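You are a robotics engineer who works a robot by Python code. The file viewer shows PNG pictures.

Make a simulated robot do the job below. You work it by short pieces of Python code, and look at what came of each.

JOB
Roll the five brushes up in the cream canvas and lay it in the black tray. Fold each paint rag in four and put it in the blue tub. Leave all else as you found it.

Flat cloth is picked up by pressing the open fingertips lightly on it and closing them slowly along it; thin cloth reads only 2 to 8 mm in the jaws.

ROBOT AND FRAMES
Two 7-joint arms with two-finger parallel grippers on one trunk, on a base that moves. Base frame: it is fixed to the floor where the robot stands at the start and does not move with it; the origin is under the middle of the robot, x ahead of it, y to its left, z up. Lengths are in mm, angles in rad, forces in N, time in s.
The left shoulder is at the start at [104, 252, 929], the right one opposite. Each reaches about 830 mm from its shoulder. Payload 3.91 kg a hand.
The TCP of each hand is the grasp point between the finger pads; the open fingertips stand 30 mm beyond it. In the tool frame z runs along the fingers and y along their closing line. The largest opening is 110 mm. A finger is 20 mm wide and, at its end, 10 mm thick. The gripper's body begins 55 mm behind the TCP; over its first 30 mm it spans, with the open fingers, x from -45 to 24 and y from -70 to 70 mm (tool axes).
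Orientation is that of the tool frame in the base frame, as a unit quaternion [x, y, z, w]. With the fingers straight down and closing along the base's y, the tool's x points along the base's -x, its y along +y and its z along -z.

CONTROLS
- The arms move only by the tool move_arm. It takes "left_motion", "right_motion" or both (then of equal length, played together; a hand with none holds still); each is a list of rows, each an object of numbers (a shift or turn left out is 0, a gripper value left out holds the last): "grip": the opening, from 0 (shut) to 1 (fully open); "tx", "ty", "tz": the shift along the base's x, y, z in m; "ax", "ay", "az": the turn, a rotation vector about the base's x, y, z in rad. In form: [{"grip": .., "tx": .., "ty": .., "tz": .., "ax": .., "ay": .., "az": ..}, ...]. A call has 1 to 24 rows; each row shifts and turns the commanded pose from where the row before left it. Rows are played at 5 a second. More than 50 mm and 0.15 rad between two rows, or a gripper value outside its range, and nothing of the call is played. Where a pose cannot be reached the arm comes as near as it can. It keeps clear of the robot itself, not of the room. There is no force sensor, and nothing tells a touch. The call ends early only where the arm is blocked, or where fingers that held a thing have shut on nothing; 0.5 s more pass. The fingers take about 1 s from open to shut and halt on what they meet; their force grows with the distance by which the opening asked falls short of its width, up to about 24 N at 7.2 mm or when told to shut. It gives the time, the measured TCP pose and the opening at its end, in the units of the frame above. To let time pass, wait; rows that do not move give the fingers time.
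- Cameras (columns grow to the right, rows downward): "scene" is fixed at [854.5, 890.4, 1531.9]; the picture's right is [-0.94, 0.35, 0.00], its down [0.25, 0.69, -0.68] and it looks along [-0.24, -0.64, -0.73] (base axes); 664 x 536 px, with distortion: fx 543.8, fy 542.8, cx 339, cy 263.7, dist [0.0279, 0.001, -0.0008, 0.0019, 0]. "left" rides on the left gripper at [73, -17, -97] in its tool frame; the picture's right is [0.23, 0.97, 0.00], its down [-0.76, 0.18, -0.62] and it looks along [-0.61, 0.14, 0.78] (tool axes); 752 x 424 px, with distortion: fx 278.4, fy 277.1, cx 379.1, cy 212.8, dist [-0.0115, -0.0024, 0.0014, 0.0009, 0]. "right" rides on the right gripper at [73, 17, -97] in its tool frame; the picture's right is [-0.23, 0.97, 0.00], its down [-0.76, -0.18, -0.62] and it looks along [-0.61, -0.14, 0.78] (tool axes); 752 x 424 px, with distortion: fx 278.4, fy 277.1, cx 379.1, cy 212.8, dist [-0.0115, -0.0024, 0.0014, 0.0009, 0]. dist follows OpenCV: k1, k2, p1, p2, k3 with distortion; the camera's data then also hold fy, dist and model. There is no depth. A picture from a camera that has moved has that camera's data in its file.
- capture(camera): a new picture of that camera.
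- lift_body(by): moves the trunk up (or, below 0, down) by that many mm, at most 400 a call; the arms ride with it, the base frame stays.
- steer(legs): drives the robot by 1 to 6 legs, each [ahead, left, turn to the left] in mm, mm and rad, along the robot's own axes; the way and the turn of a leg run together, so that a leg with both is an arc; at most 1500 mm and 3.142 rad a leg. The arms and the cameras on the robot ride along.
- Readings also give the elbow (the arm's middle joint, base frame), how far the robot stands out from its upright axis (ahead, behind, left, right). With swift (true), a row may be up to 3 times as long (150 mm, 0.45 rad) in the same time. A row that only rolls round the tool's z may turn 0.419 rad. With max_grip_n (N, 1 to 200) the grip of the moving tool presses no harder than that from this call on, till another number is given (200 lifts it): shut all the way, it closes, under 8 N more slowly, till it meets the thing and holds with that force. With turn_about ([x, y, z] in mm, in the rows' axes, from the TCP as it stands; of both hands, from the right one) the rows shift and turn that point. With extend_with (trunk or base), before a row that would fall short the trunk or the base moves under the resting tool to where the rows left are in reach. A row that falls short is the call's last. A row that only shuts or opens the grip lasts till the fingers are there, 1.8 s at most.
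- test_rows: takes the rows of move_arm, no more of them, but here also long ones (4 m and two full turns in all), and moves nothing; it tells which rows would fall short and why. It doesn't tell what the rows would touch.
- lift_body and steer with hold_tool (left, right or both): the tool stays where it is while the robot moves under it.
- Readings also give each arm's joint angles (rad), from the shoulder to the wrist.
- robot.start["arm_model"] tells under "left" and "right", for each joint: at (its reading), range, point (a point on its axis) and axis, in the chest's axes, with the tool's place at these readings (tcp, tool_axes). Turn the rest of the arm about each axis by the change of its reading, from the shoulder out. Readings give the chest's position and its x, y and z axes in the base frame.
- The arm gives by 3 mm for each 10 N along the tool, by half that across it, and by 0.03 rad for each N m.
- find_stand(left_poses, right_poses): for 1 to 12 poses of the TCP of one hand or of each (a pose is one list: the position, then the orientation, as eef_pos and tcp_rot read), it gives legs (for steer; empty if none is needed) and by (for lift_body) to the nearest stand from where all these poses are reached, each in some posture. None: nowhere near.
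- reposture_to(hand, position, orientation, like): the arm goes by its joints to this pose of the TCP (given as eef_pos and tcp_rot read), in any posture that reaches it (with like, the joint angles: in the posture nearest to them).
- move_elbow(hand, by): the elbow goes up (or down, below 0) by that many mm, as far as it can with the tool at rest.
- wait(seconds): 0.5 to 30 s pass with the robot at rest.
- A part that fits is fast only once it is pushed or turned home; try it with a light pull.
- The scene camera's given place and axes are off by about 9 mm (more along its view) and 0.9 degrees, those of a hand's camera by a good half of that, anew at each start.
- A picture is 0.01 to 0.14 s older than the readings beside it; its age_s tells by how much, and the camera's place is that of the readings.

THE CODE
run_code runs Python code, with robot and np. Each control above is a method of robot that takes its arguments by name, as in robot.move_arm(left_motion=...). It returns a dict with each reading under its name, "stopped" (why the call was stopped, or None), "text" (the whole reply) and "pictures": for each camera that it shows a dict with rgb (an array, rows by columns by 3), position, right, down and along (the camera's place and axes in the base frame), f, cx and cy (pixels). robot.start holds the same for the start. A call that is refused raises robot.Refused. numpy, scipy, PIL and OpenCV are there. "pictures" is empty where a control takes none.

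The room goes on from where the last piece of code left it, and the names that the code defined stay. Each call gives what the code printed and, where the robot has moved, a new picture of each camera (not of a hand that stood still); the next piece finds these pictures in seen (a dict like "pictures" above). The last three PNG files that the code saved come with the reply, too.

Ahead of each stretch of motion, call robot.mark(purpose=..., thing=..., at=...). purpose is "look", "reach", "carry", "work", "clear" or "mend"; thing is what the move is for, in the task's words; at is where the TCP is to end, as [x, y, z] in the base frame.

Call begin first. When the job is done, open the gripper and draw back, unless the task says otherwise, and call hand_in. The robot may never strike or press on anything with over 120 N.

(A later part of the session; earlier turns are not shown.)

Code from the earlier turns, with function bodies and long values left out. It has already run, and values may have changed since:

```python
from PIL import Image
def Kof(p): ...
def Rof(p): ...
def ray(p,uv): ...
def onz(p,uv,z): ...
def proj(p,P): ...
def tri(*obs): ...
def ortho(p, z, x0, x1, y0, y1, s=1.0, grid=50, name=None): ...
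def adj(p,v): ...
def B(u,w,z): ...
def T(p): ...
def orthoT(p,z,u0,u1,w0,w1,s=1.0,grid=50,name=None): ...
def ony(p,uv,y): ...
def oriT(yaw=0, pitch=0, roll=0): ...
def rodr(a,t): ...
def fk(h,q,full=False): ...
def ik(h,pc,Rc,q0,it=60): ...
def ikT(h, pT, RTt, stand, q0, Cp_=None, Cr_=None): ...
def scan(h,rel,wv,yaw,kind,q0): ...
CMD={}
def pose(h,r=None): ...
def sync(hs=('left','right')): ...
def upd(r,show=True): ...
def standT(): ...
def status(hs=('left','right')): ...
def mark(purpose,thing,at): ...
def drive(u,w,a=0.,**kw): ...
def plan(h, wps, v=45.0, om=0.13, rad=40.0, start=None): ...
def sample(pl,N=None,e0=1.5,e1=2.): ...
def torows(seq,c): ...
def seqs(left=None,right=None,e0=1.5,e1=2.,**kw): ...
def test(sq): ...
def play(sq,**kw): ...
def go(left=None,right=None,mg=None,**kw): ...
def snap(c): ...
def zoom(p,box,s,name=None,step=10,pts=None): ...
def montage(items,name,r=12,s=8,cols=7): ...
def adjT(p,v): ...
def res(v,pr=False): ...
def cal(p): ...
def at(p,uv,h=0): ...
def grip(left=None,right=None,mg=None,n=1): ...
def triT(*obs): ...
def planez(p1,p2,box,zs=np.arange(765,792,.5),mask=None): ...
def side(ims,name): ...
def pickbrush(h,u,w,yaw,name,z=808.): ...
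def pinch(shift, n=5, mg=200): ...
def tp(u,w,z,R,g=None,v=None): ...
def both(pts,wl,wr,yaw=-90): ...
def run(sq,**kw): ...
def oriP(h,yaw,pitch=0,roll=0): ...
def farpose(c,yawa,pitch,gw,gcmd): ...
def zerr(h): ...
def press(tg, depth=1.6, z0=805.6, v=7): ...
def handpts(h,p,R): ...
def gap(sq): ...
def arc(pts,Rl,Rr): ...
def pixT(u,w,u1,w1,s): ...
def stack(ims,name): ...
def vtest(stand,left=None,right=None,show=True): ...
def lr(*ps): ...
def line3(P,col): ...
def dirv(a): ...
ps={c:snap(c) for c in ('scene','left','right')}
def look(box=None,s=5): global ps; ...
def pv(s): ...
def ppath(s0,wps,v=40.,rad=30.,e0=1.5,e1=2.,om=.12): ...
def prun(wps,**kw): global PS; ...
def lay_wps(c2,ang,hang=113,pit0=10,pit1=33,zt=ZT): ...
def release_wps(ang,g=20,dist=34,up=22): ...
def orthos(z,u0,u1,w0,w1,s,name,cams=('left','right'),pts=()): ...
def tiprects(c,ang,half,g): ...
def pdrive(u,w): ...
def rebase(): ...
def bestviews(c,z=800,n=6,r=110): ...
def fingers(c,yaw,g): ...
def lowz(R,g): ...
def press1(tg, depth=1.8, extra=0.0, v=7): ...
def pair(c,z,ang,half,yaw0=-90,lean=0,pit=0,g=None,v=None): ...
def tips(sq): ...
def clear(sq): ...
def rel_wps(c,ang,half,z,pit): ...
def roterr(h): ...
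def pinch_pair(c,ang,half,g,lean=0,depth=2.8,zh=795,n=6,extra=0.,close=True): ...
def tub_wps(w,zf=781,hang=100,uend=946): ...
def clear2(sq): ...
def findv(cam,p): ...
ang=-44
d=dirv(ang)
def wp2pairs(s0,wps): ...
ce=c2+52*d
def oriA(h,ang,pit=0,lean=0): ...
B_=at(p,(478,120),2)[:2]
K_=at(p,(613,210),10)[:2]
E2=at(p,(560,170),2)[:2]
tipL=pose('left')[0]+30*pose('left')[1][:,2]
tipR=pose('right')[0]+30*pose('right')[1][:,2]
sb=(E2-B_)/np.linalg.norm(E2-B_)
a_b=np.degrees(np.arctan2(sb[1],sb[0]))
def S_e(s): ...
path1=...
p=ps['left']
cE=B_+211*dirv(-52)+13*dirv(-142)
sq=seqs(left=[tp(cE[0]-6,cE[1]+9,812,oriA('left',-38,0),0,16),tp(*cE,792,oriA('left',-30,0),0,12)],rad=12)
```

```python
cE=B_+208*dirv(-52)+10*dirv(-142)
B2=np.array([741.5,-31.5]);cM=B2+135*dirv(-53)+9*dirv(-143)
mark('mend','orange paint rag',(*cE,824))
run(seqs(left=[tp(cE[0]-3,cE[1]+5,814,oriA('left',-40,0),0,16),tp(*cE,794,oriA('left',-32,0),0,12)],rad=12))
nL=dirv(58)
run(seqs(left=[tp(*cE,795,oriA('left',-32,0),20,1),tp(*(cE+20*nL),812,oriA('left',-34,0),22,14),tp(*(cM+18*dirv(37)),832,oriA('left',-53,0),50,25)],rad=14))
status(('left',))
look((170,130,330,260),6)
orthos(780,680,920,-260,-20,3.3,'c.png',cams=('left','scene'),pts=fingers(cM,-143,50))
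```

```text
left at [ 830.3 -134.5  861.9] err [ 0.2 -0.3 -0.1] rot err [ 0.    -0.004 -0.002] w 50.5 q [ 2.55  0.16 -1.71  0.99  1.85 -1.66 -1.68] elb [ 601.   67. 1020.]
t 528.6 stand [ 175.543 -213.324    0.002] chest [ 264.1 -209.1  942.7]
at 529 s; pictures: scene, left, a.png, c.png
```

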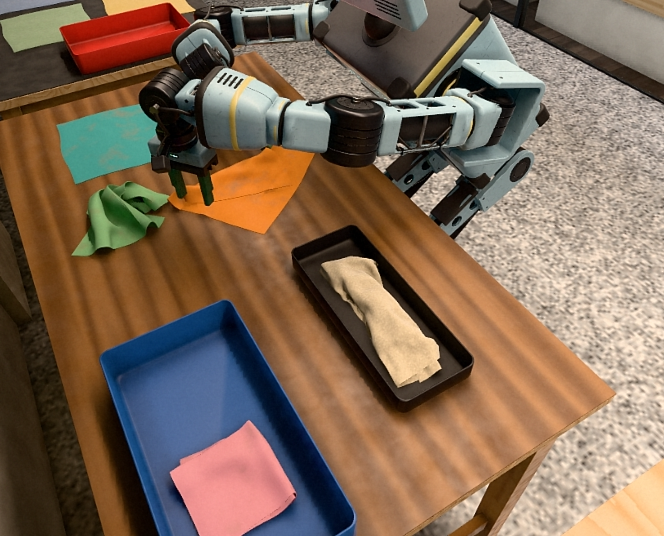

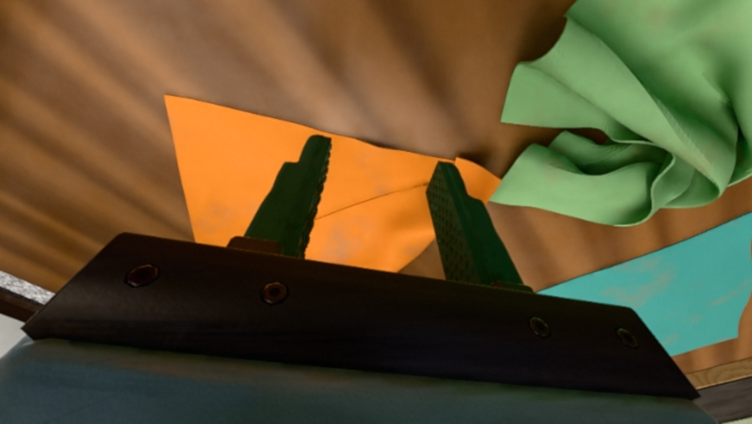

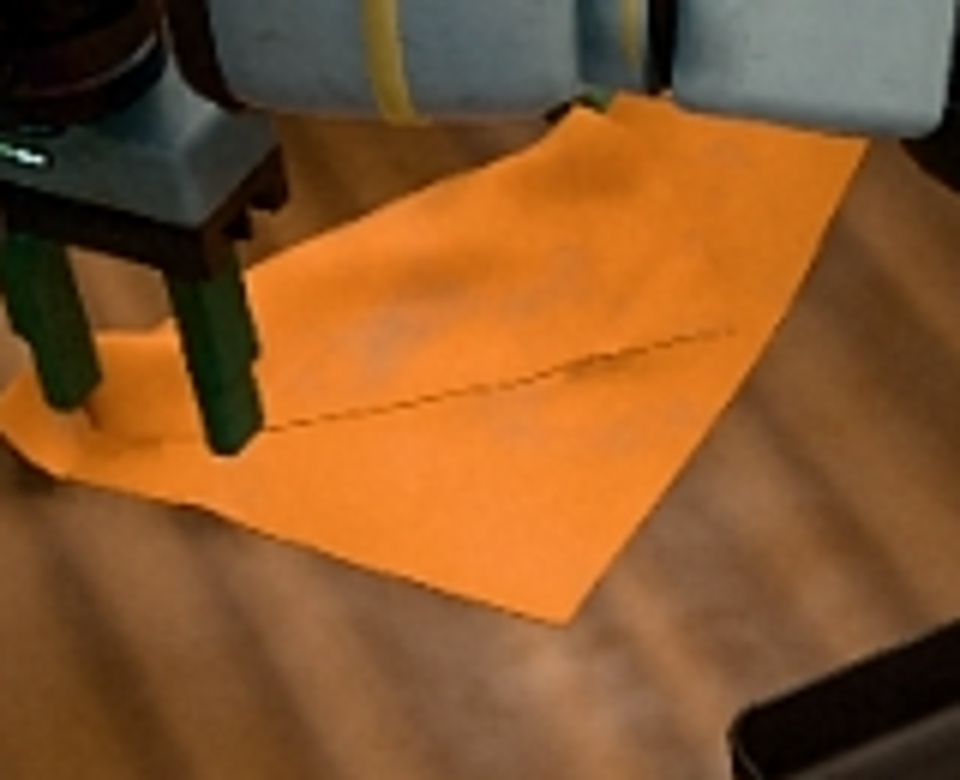

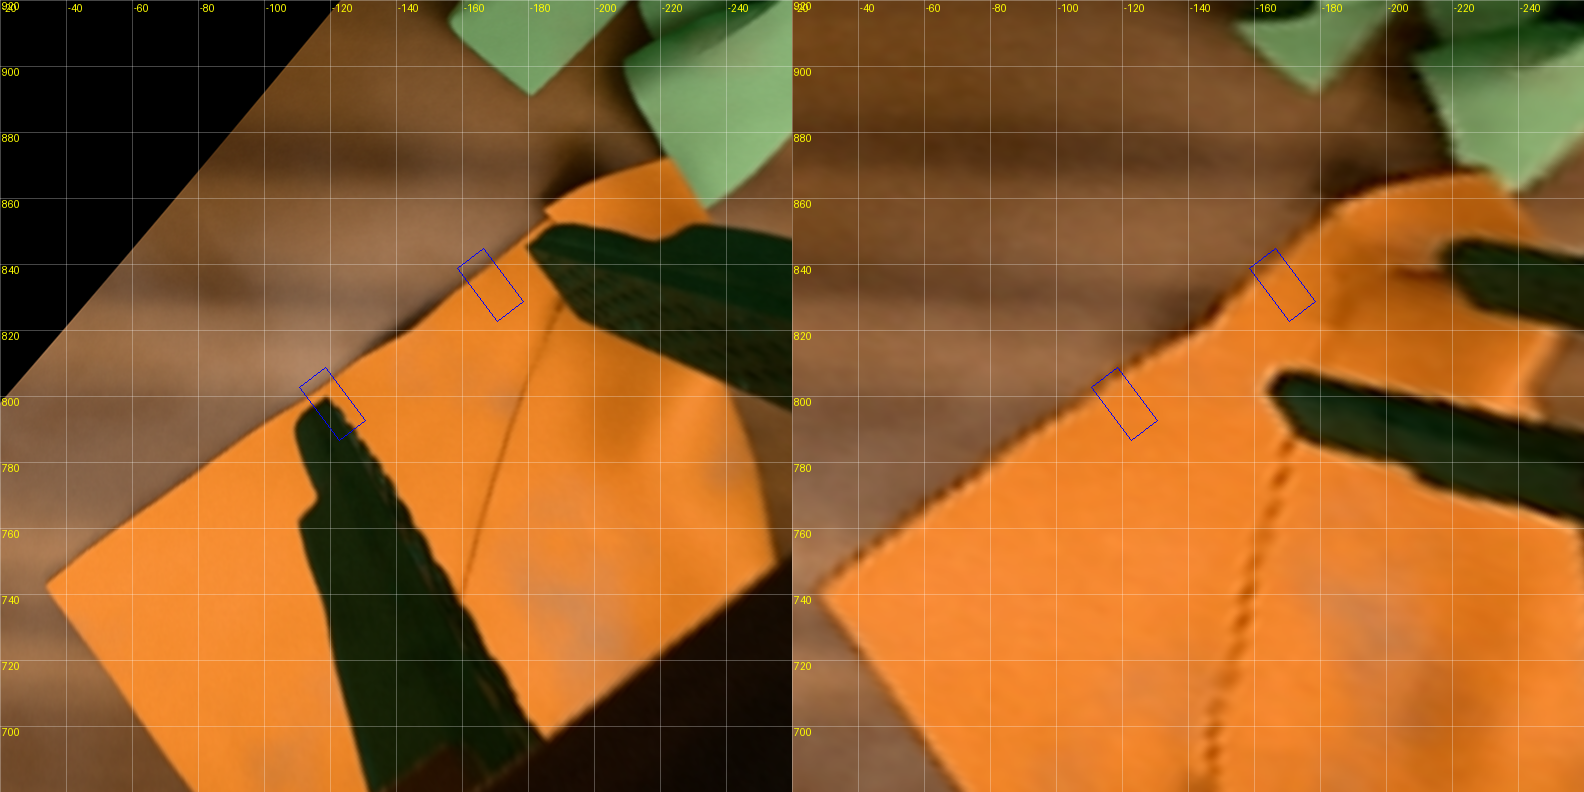

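```python
S_=ps['scene'];p=ps['left']
a1=at(S_,(264.5,233.7),1.5);a2=at(S_,(314.5,153),1.5);print(a1,a2,np.linalg.norm(a1-a2))
print(at(p,(164,95),1.5),at(p,(501,180),3),at(p,(456,157),10),at(p,(456,157),20),at(p,(300,124),1.5),at(p,(430,155),1.5))
orthos(780,480,920,-320,0,2.2,'c.png',cams=('scene',))
```

```text
[738.9 -28.  778.9] [ 525.  -208.7  778.9] 280.01017838642935
[741.7 -33.6 778.9] [ 872.3 -222.3  780.4] [ 857.1 -180.6  787.4] [ 858.  -174.7  797.4] [791.1 -99.7 778.9] [ 843.2 -172.5  778.9]
at 529 s; pictures: c.png
```

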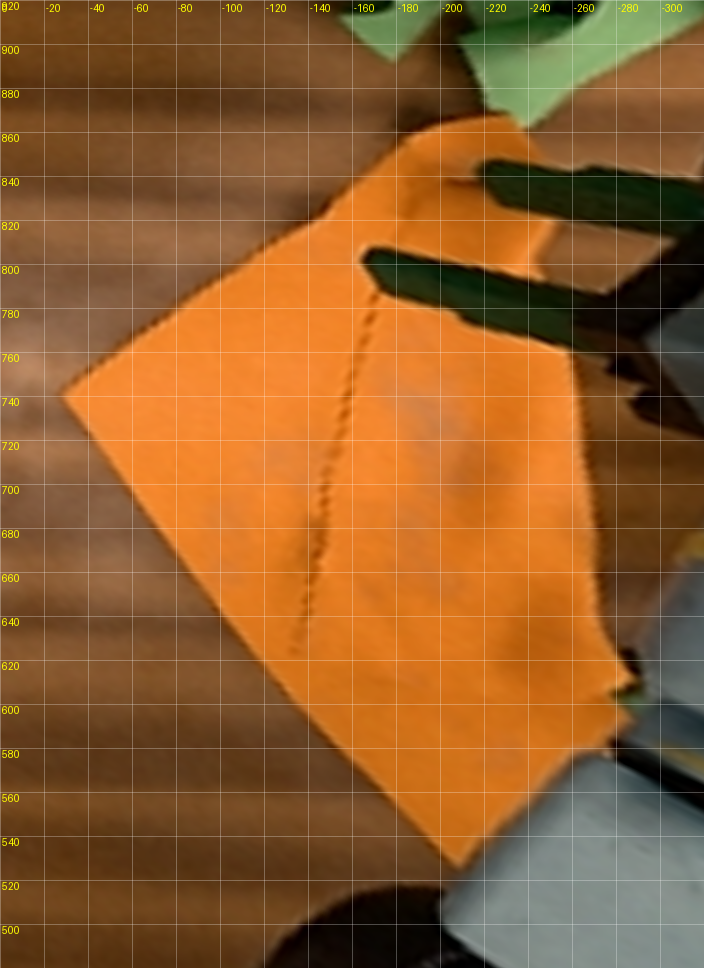

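```python
B2=np.array([741.7,-33.6]);cM=B2+135*dirv(-53.8)+10*dirv(-143.8);Rp=oriA('left',-53)
mark('mend','orange paint rag',(*cM,808))
run(seqs(left=[tp(*(cM+2*dirv(37)),797,Rp,51,22)]))
press1({'left':(cM[0],cM[1],Rp,51)},depth=2.6,extra=-.5)
pinch({'left':(0,0,0)},n=6);status()
look();zoom(ps['left'],(230,60,530,280),3,'b.png',step=0)
```

```text
give {'left': 1.1} z {'left': 806.8}
give {'left': 2.5} z {'left': 806.7}
left at [ 813.4 -149.9  806.8] err [-0.1 -1.2  2.3] rot err [-0.001 -0.    -0.002] w 2.7 q [ 2.47  0.19 -1.73  1.13  1.81 -1.56 -1.58] elb [606.  75. 995.]
right at [ 624.3 -275.6  815.6] err [-0.3 -0.   0. ] rot err [-0.002  0.003  0.001] w 2.7 q [ 2.2   0.59 -1.36  1.83 -1.05  1.5   0.46] elb [ 572. -623.  919.]
t 534.3 stand [ 175.543 -213.324    0.002] chest [ 263.7 -209.1  943. ]
at 534 s; pictures: scene, left, b.png
```

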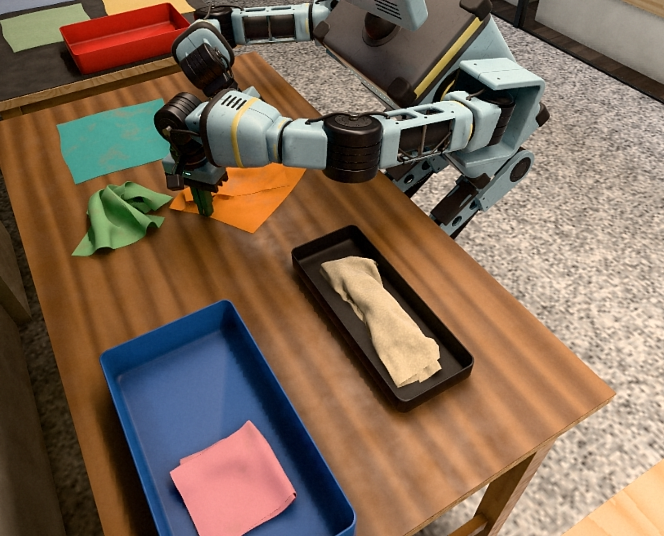

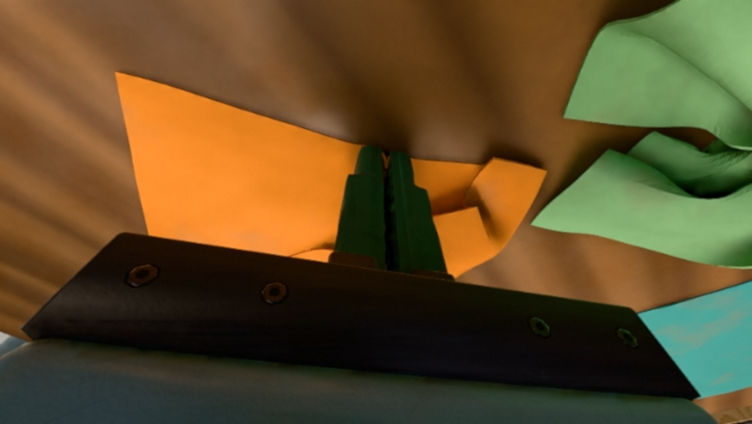

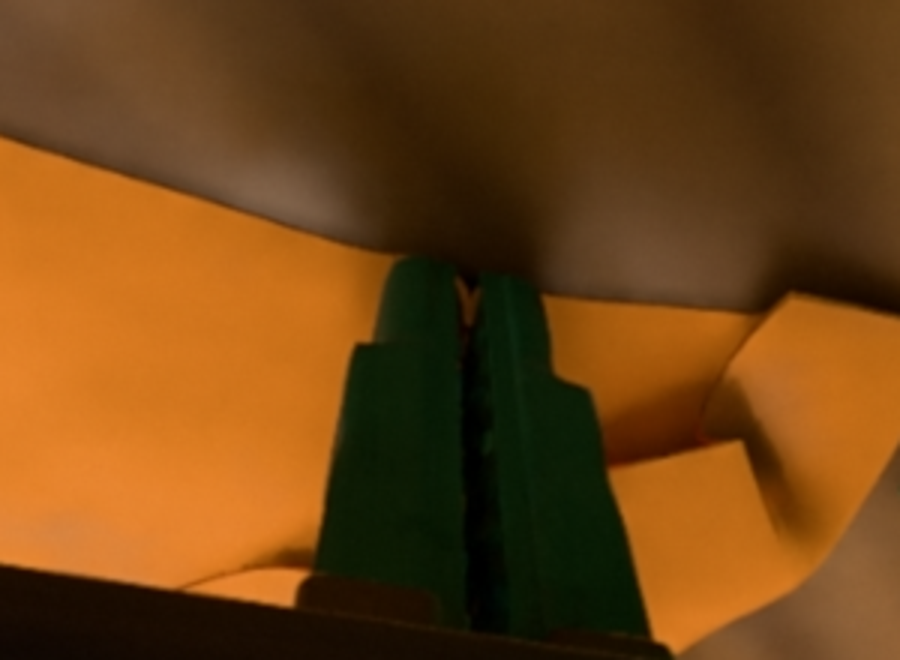

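```python
p=ps['left'];BL=at(p,(115,71),1.5)[:2];print(BL,at(p,(300,131),1.5),at(p,(147,234),1.5))
BR=np.array([532,-214.])
cl=BL+36*dirv(-56)+10*dirv(-146);cr=BR+36*dirv(-48)+10*dirv(42)
print(cl,cr,np.linalg.norm(cl-cr))
hv=dict(left=tp(*cl,830,oriA('left',-54),50),right=tp(*cr,830,oriA('right',-48),50))
dn=dict(left=tp(*cl,778,oriA('left',-54),50),right=tp(*cr,778,oriA('right',-48),50))
seq=[hv,dn,pair((690,-160),900,-40,127,pit=-10),pair((740,-150),1030,-10,127,pit=-15),pair((795,-150),1040,0,127,pit=-20),pair((770,-150),1000,0,127,pit=-20),pair((660,-150),880,0,127,pit=-20),pair((570,-150),792,0,127,pit=-15),pair((560,-150),830,0,145,pit=-5),pair((680,-150),778,0,131,pit=0)]
for st in [(175.5,-213.3),(150,-160)]: vtest(st,**lr(*seq))
```

```text
[759.  -46.6] [ 796.6 -111.7  778.9] [676.6 -94.2 778.9]
[770.841 -82.037] [ 563.52  -234.062] 257.08606132771007
(175.5, -213.3) gaps [119, 119, 116, 116, 116, 116, 116, 116, 152, 124] -> every row is in reach
(150, -160) gaps [119, 119, 116, 116, 116, 116, 116, 116, 152, 124] -> every row is in reach
at 534 s; pictures: scene
```

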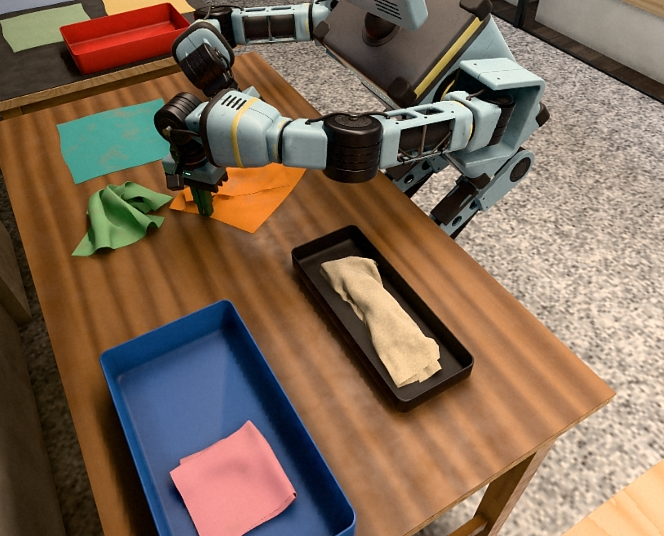

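```python
pL=CMD['left'][0].copy();RL_=CMD['left'][1]
L=[(pL+[0,0,6],RL_,24,3),(pL+np.r_[14*dirv(37),22],RL_,34,14),tp(*(cl+12*dirv(37)),828,oriA('left',-54),50,22)]
Rw=[pair(ce,792.4,ang,108,pit=33,g=20)['right']+(1,),pair(ce+9*d,806,ang,132,pit=24,g=22)['right']+(14,),tp(*(cr+10*dirv(-138)+25*d),836,oriA('right',-48,6),44,25),tp(*cr,828,oriA('right',-48),50,22)]
sq=seqs(left=L,right=Rw,rad=14);print(len(sq['left']),gap(sq))
mark('mend','orange paint rag',(*cl,858))
run(sq);status()
look((170,130,350,260),5)
stack([Image.fromarray(ps[c]['rgb']).resize((1128,636),Image.BICUBIC) for c in ('left','right')],'b.png')
orthos(779,480,880,-330,0,2.4,'c.png',cams=('left','right'),pts=fingers(cl,-144,50)+fingers(cr,-138,50))
```

```text
13 80
left at [780.7 -75.7 857.6] err [ 0.1 -0.7 -0.4] rot err [-0.002 -0.002  0.003] w 49.7 q [ 2.59  0.43 -1.73  1.4   1.87 -1.62 -1.57] elb [ 579.  156. 1027.]
right at [ 563.3 -234.2  857.9] err [-0.2 -0.1 -0.1] rot err [-0.002  0.001 -0.   ] w 48.9 q [ 2.53  0.33 -1.45  2.06 -1.24  1.63  1.02] elb [ 592. -541. 1020.]
t 537.6 stand [ 175.543 -213.324    0.002] chest [ 264.3 -209.1  941.9]
at 538 s; pictures: scene, right, left, a.png, b.png, c.png
```

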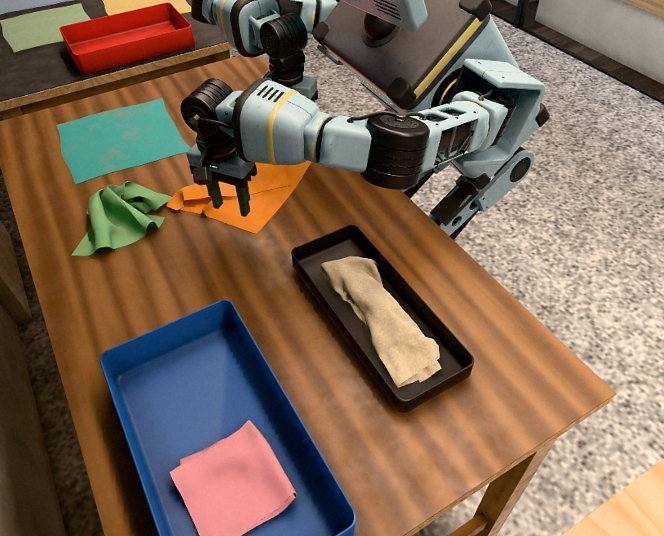

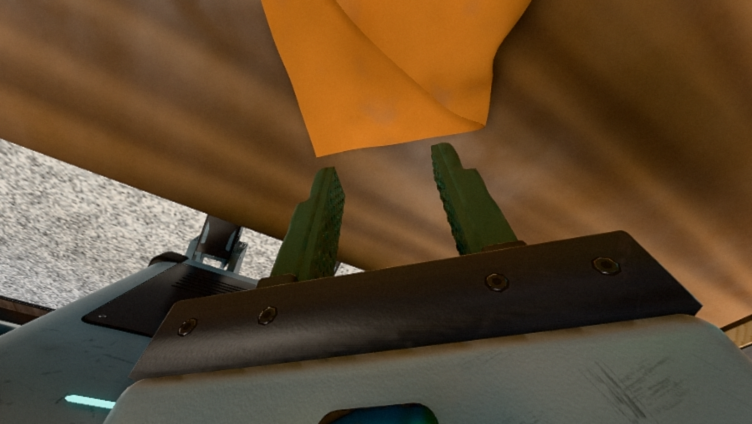

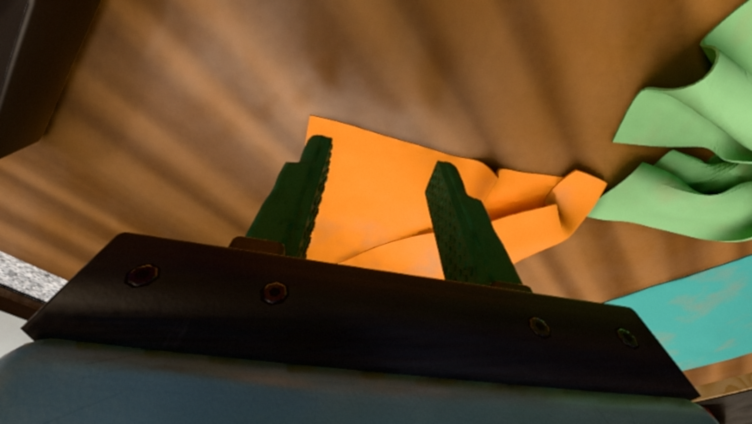

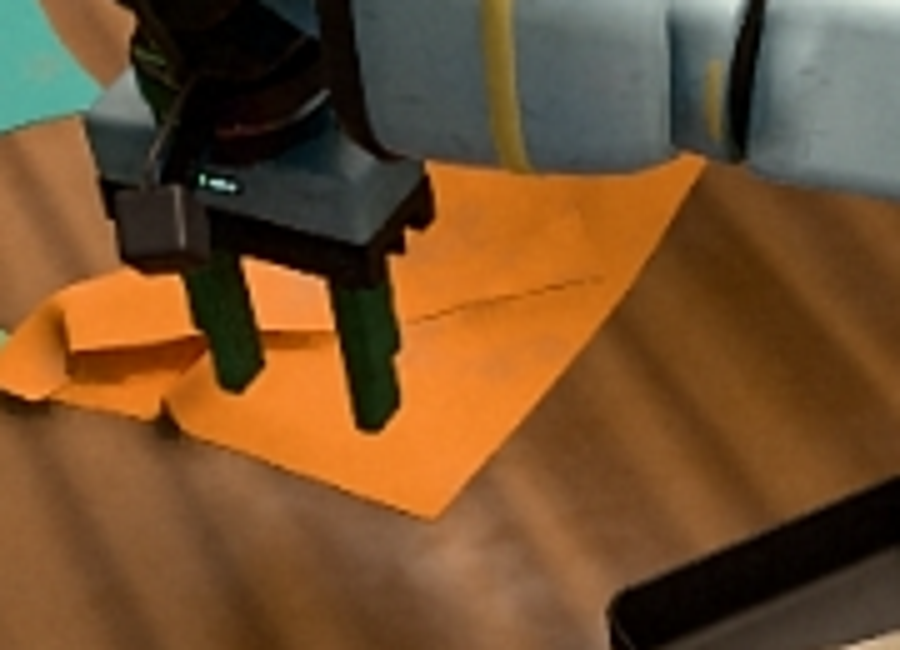

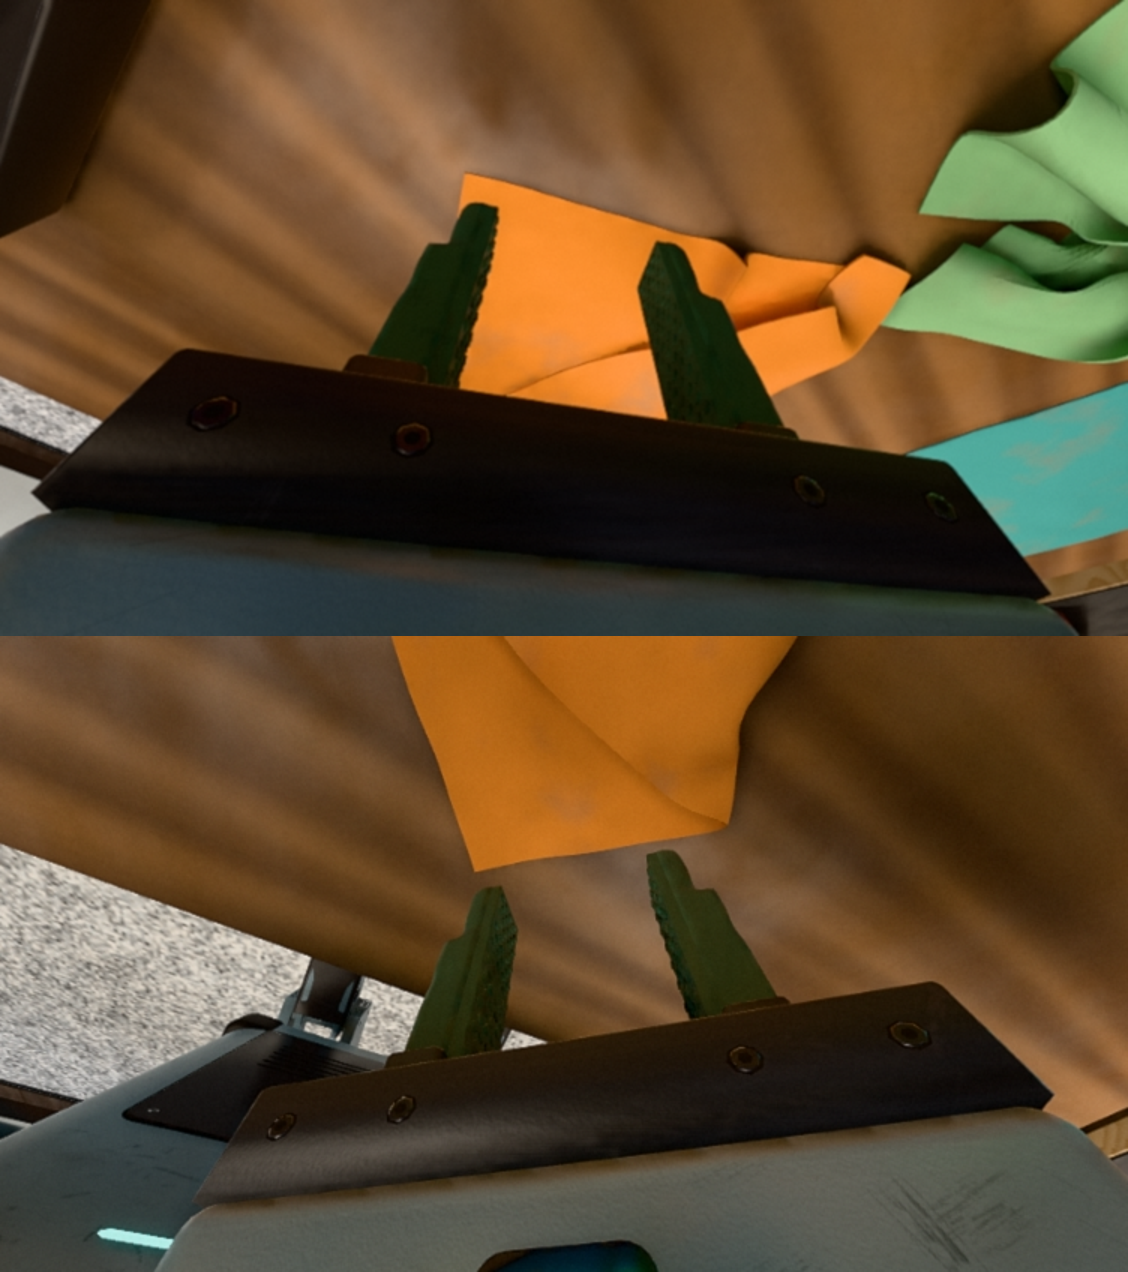

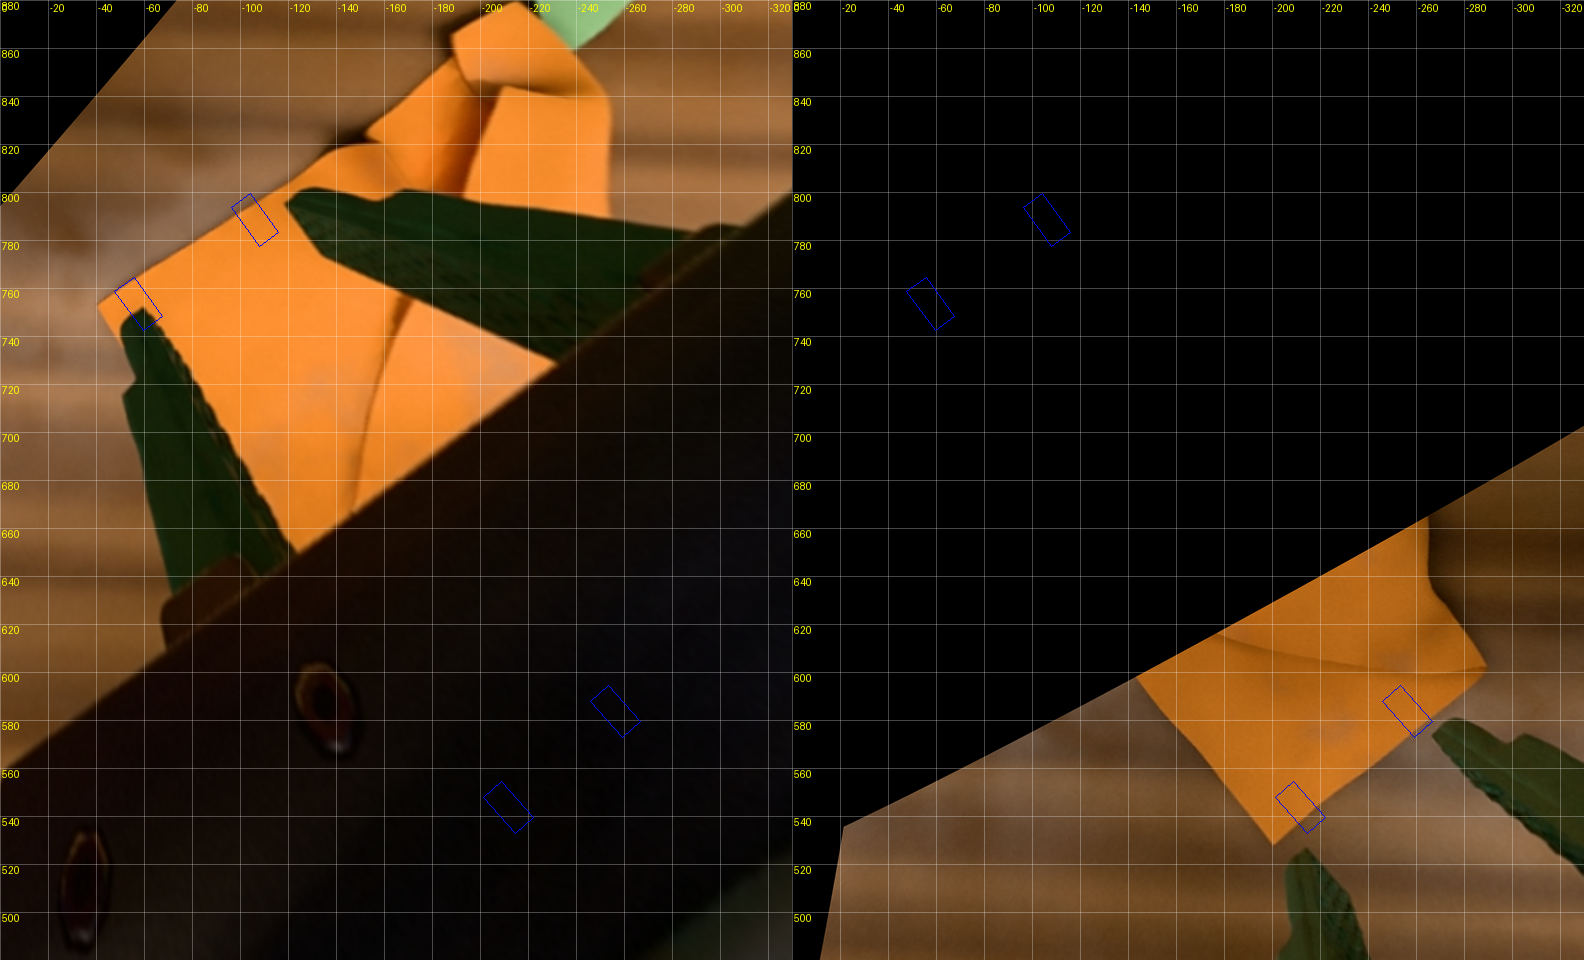

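```python
BL=np.array([753,-40.]);BR=np.array([528,-201.])
cl=BL+37*dirv(-57)+11*dirv(-147);cr=BR+37*dirv(-50)+11*dirv(40);print(cl,cr,np.linalg.norm(cl-cr))
Rl=oriA('left',-55);Rr=oriA('right',-52)
mark('mend','orange paint rag',(*cl,808))
run(seqs(left=[tp(*cl,797,Rl,51,22)],right=[tp(*cr,797,Rr,51,22)]))
press1({'left':(*cl,Rl,51),'right':(*cr,Rr,51)},depth=2.6,extra=-1.)
pinch({'left':(0,0,0),'right':(0,0,0)},n=6);status()
look();side([zoom(ps[c],(230,60,530,280),2.6,step=0) for c in ('left','right')],'b.png')
```

```text
[763.926 -77.022] [ 560.21  -222.273] 250.1966470534769
give {'left': 2.1, 'right': 3.3} z {'left': 807.3, 'right': 808.3}
left at [764.  -78.2 807.2] err [-0.1 -1.   1.7] rot err [-0.003  0.002  0.003] w 8.7 q [ 2.52  0.47 -1.76  1.52  1.81 -1.53 -1.51] elb [ 580.  167. 1006.]
right at [ 559.4 -222.   808.3] err [-0.8  0.3  3. ] rot err [ 0.003 -0.004  0.003] w 6.4 q [ 2.46  0.3  -1.54  2.09 -1.36  1.55  1.13] elb [ 600. -529.  996.]
t 547.5 stand [ 175.543 -213.324    0.002] chest [ 263.4 -209.2  943.6]
at 548 s; pictures: scene, right, left, b.png
```

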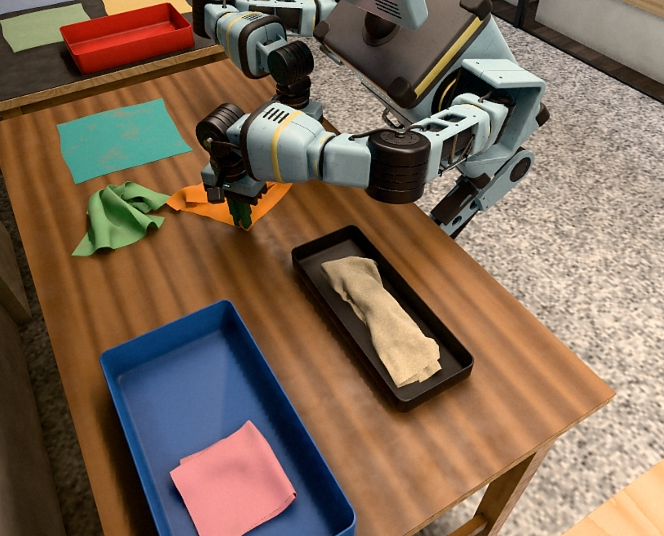

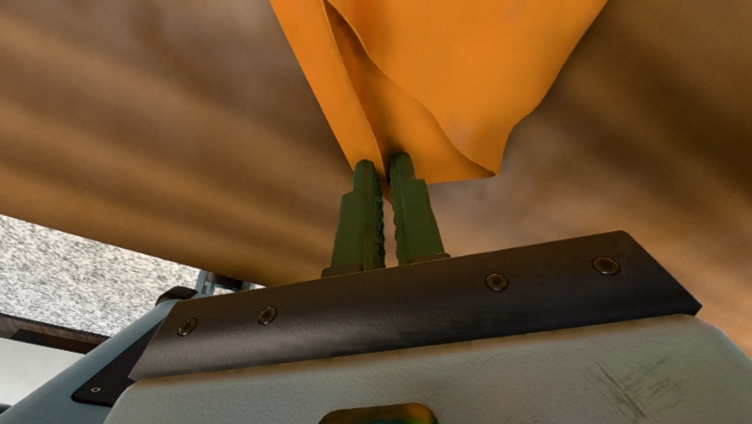

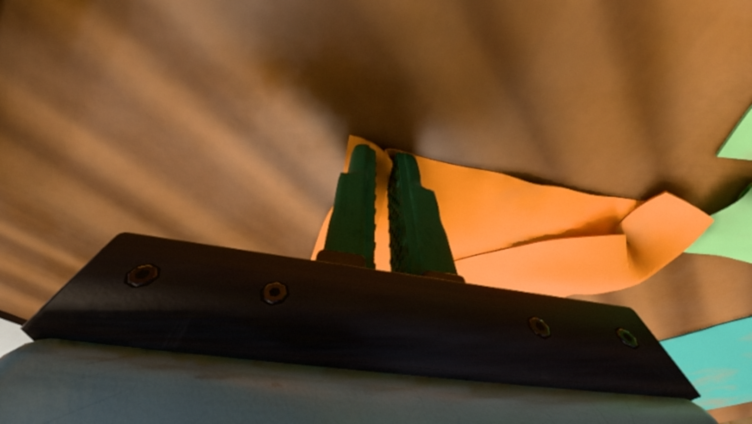

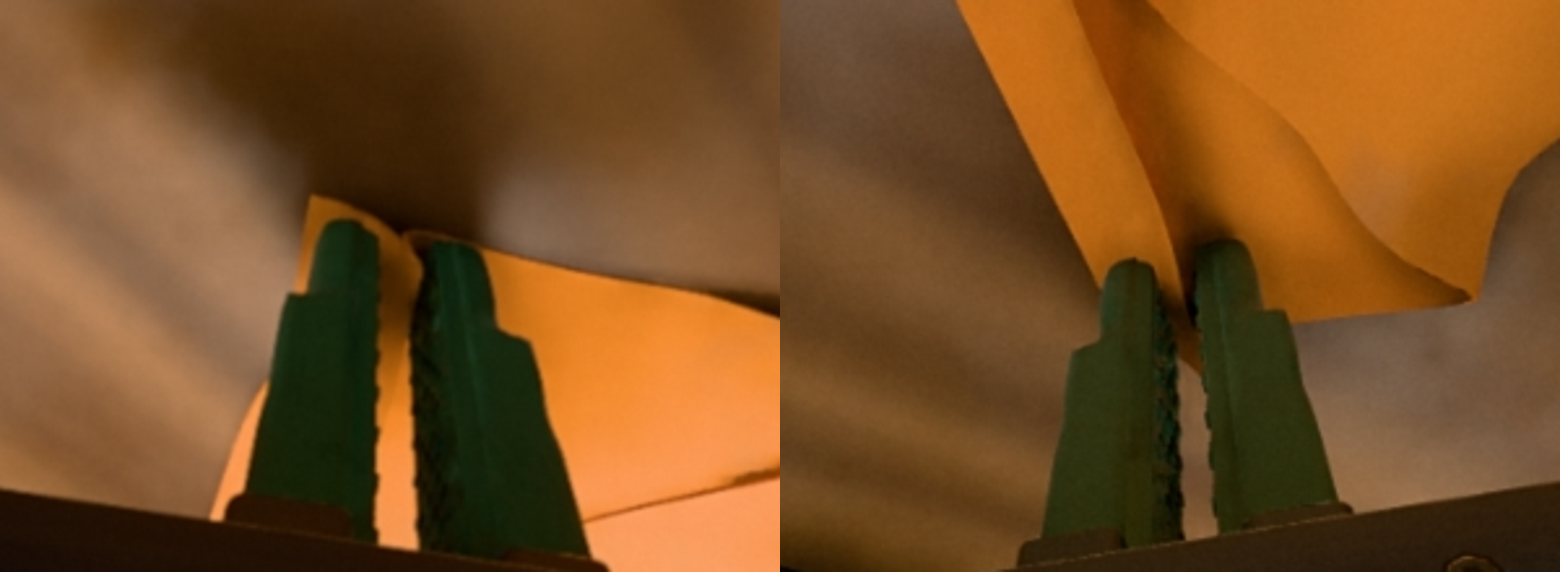

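```python
c_=(cl+cr)/2
PS=dict(u=c_[0],w=c_[1],z=777,ang=-54.5,half=125,ll=0,lr=0,pit=0,g=0)
mark('mend','orange paint rag',(795,-150,1055))
prun([dict(c=c_+6*dirv(-54),z=815,pit=-5,v=20),dict(c=(700,-175),z=930,ang=-42,half=126,pit=-12,v=36),dict(c=(760,-160),z=1022,ang=-14,half=127,pit=-16,v=36),dict(c=(800,-150),z=1026,ang=0,pit=-18,v=24)]);status()
look((140,40,380,280),4)
stack([Image.fromarray(ps[c]['rgb']) for c in ('left','right')],'b.png')
```

```text
rows 15 gap 112
left at [ 791.8  -24.  1054.4] err [ 0.8 -1.  -0.2] rot err [ 0.002  0.001 -0.004] w 2.7 q [ 2.85  0.48 -1.57  1.26  1.77 -1.78 -0.77] elb [ 536.  170. 1102.]
right at [ 791.2 -277.8 1055.1] err [ 0.4 -0.8  0.6] rot err [ 0.    -0.003  0.001] w 2.7 q [ 2.74  0.19 -1.34  1.1  -1.54  1.87 -0.64] elb [ 572. -496. 1087.]
t 551.0 stand [ 175.543 -213.324    0.002] chest [ 264.6 -209.4  942.3]
at 551 s; pictures: scene, right, left, a.png, b.png
```

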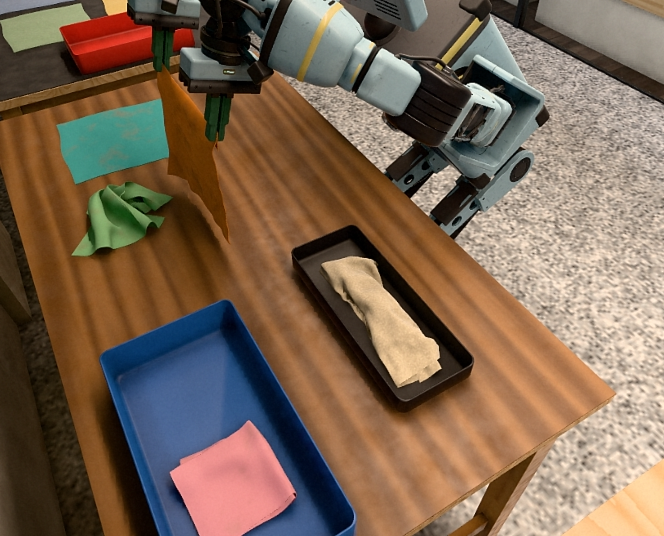

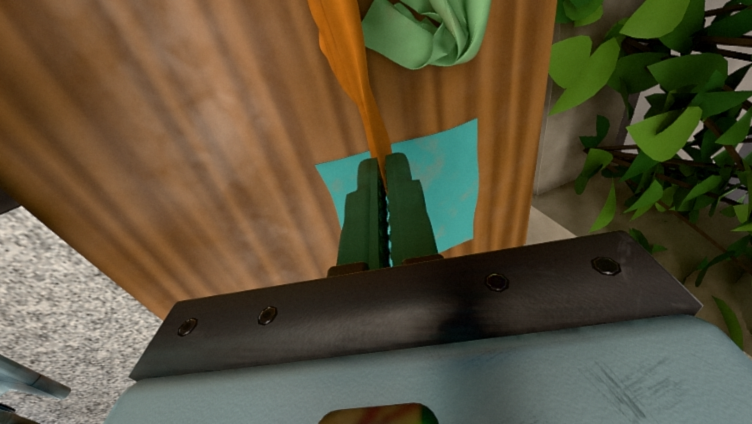

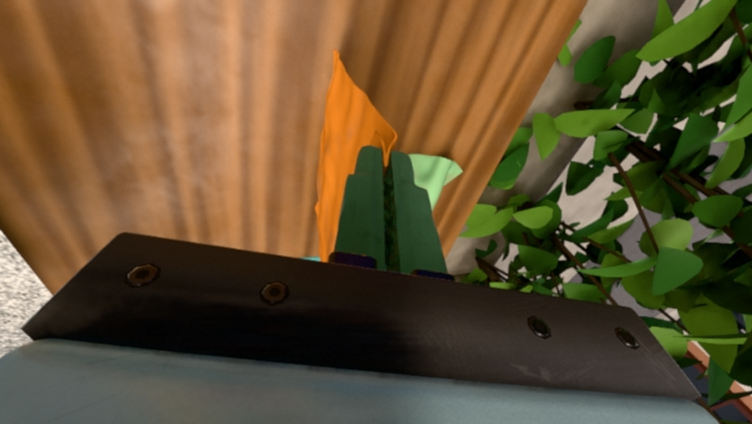

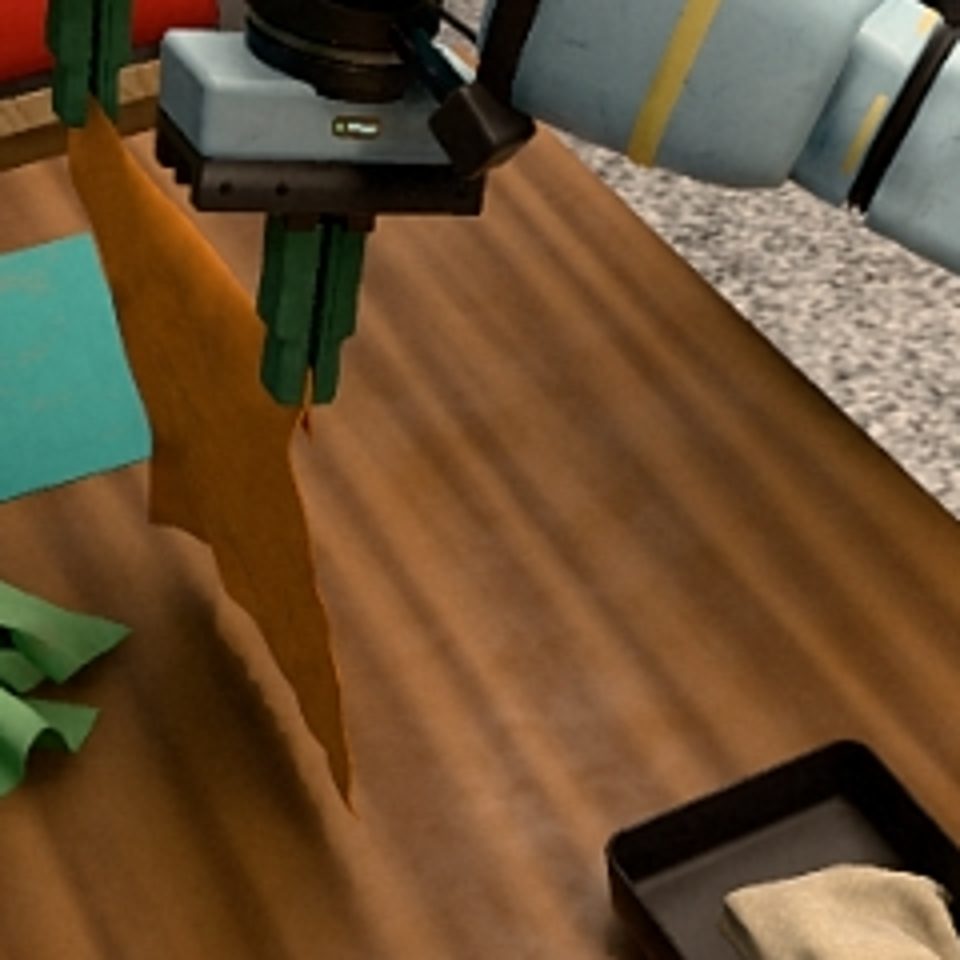

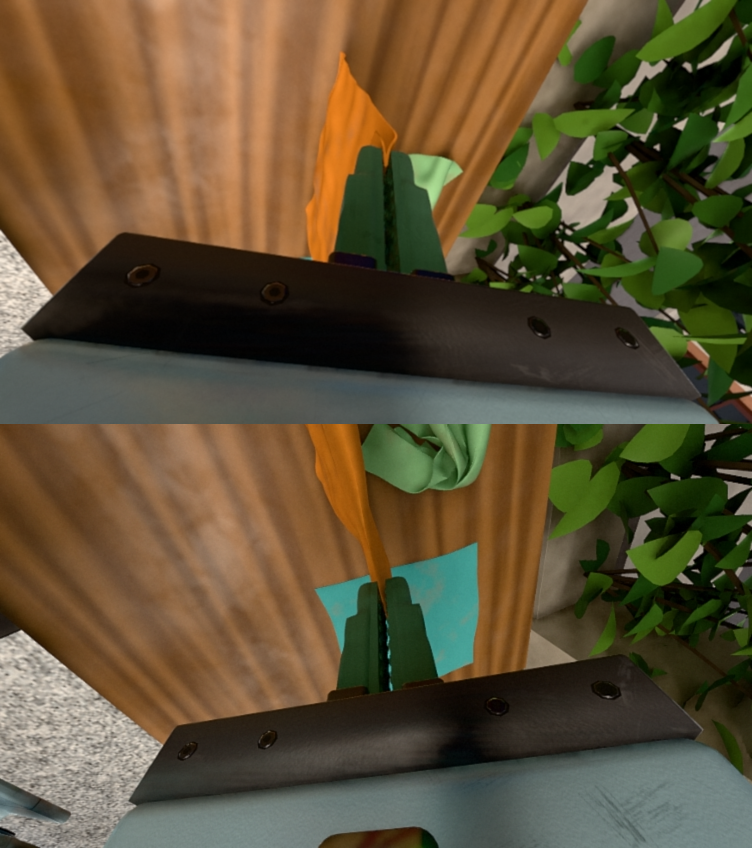

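```python
mark('mend','orange paint rag',(552,-150,818))
prun([dict(c=(774,-150),z=1000,pit=-19,v=24),dict(c=(690,-150),z=908,pit=-22,v=32),dict(c=(602,-150),z=822,pit=-24,v=28),dict(c=(552,-150),z=790,pit=-24,v=18)]);status()
look((200,120,380,260),5)
orthos(779,470,830,-330,30,2.2,'c.png',cams=('scene','left'))
```

```text
rows 15 gap 116
left hand would fall short: row 12, 13, 14, 15 (row 12: joint 4 at its end (1 is at the shoulder); short by 18.0 mm and 0.0 rad; the last pose is in reach with the trunk moved by 200.0 mm; with extend_with the robot looks for a place from which the rows are in reach)
Traceback (most recent call last):
  File "code197", line 2, in <module>
    prun([dict(c=(774,-150),z=1000,pit=-19,v=24),dict(c=(690,-150),z=908,pit=-22,v=32),dict(c=(602,-150),z=822,pit=-24,v=28),dict(c=(552,-150),z=790,pit=-24,v=18)]);status()
    ~~~~^^^^^^^^^^^^^^^^^^^^^^^^^^^^^^^^^^^^^^^^^^^^^^^^^^^^^^^^^^^^^^^^^^^^^^^^^^^^^^^^^^^^^^^^^^^^^^^^^^^^^^^^^^^^^^^^^^^^^^^^^^^^^^^^^^^^^^^^^^^^^^^^^^^^^^^^^^^^
  File "code99", line 28, in prun
    sq,cur=ppath(PS,wps,**kw);print('rows',len(sq['left']),'gap',gap(sq));run(sq);PS=cur
                                                                          ~~~^^^^
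  File "code46", line 5, in run
    if t.strip()!='every row is in reach': print(t);raise RuntimeError('not in reach')
                                                    ^^^^^^^^^^^^^^^^^^^^^^^^^^^^^^^^^^
RuntimeError: not in reach
at 552 s; pictures: scene
```

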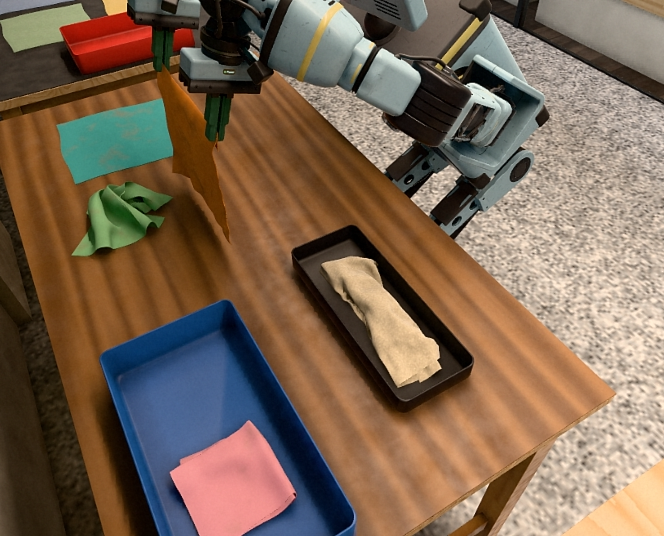

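```python
prun([dict(c=(786,-150),z=1000,pit=-19,v=24),dict(c=(702,-150),z=908,pit=-20,v=32),dict(c=(614,-150),z=822,pit=-16,v=28),dict(c=(564,-150),z=790,pit=-13,v=18)]);status()
look((200,120,380,260),5)
orthos(779,470,830,-330,30,2.2,'c.png',cams=('scene','left'))
```

```text
rows 15 gap 116
left at [558.2 -23.7 818.6] err [ 0.6 -0.7 -0.7] rot err [-0.002 -0.003  0.002] w 2.7 q [ 2.58  0.9  -1.59  2.51  1.66 -1.56  0.04] elb [ 499.  285. 1002.]
right at [ 557.1 -277.7  820. ] err [-0.2 -0.7  0.8] rot err [ 0.    -0.001 -0.001] w 2.7 q [ 2.44  0.44 -1.46  2.33 -1.53  1.67  0.32] elb [ 587. -577.  991.]
t 555.8 stand [ 175.543 -213.324    0.002] chest [ 264.2 -209.1  943.2]
at 556 s; pictures: scene, right, left, a.png, c.png
```

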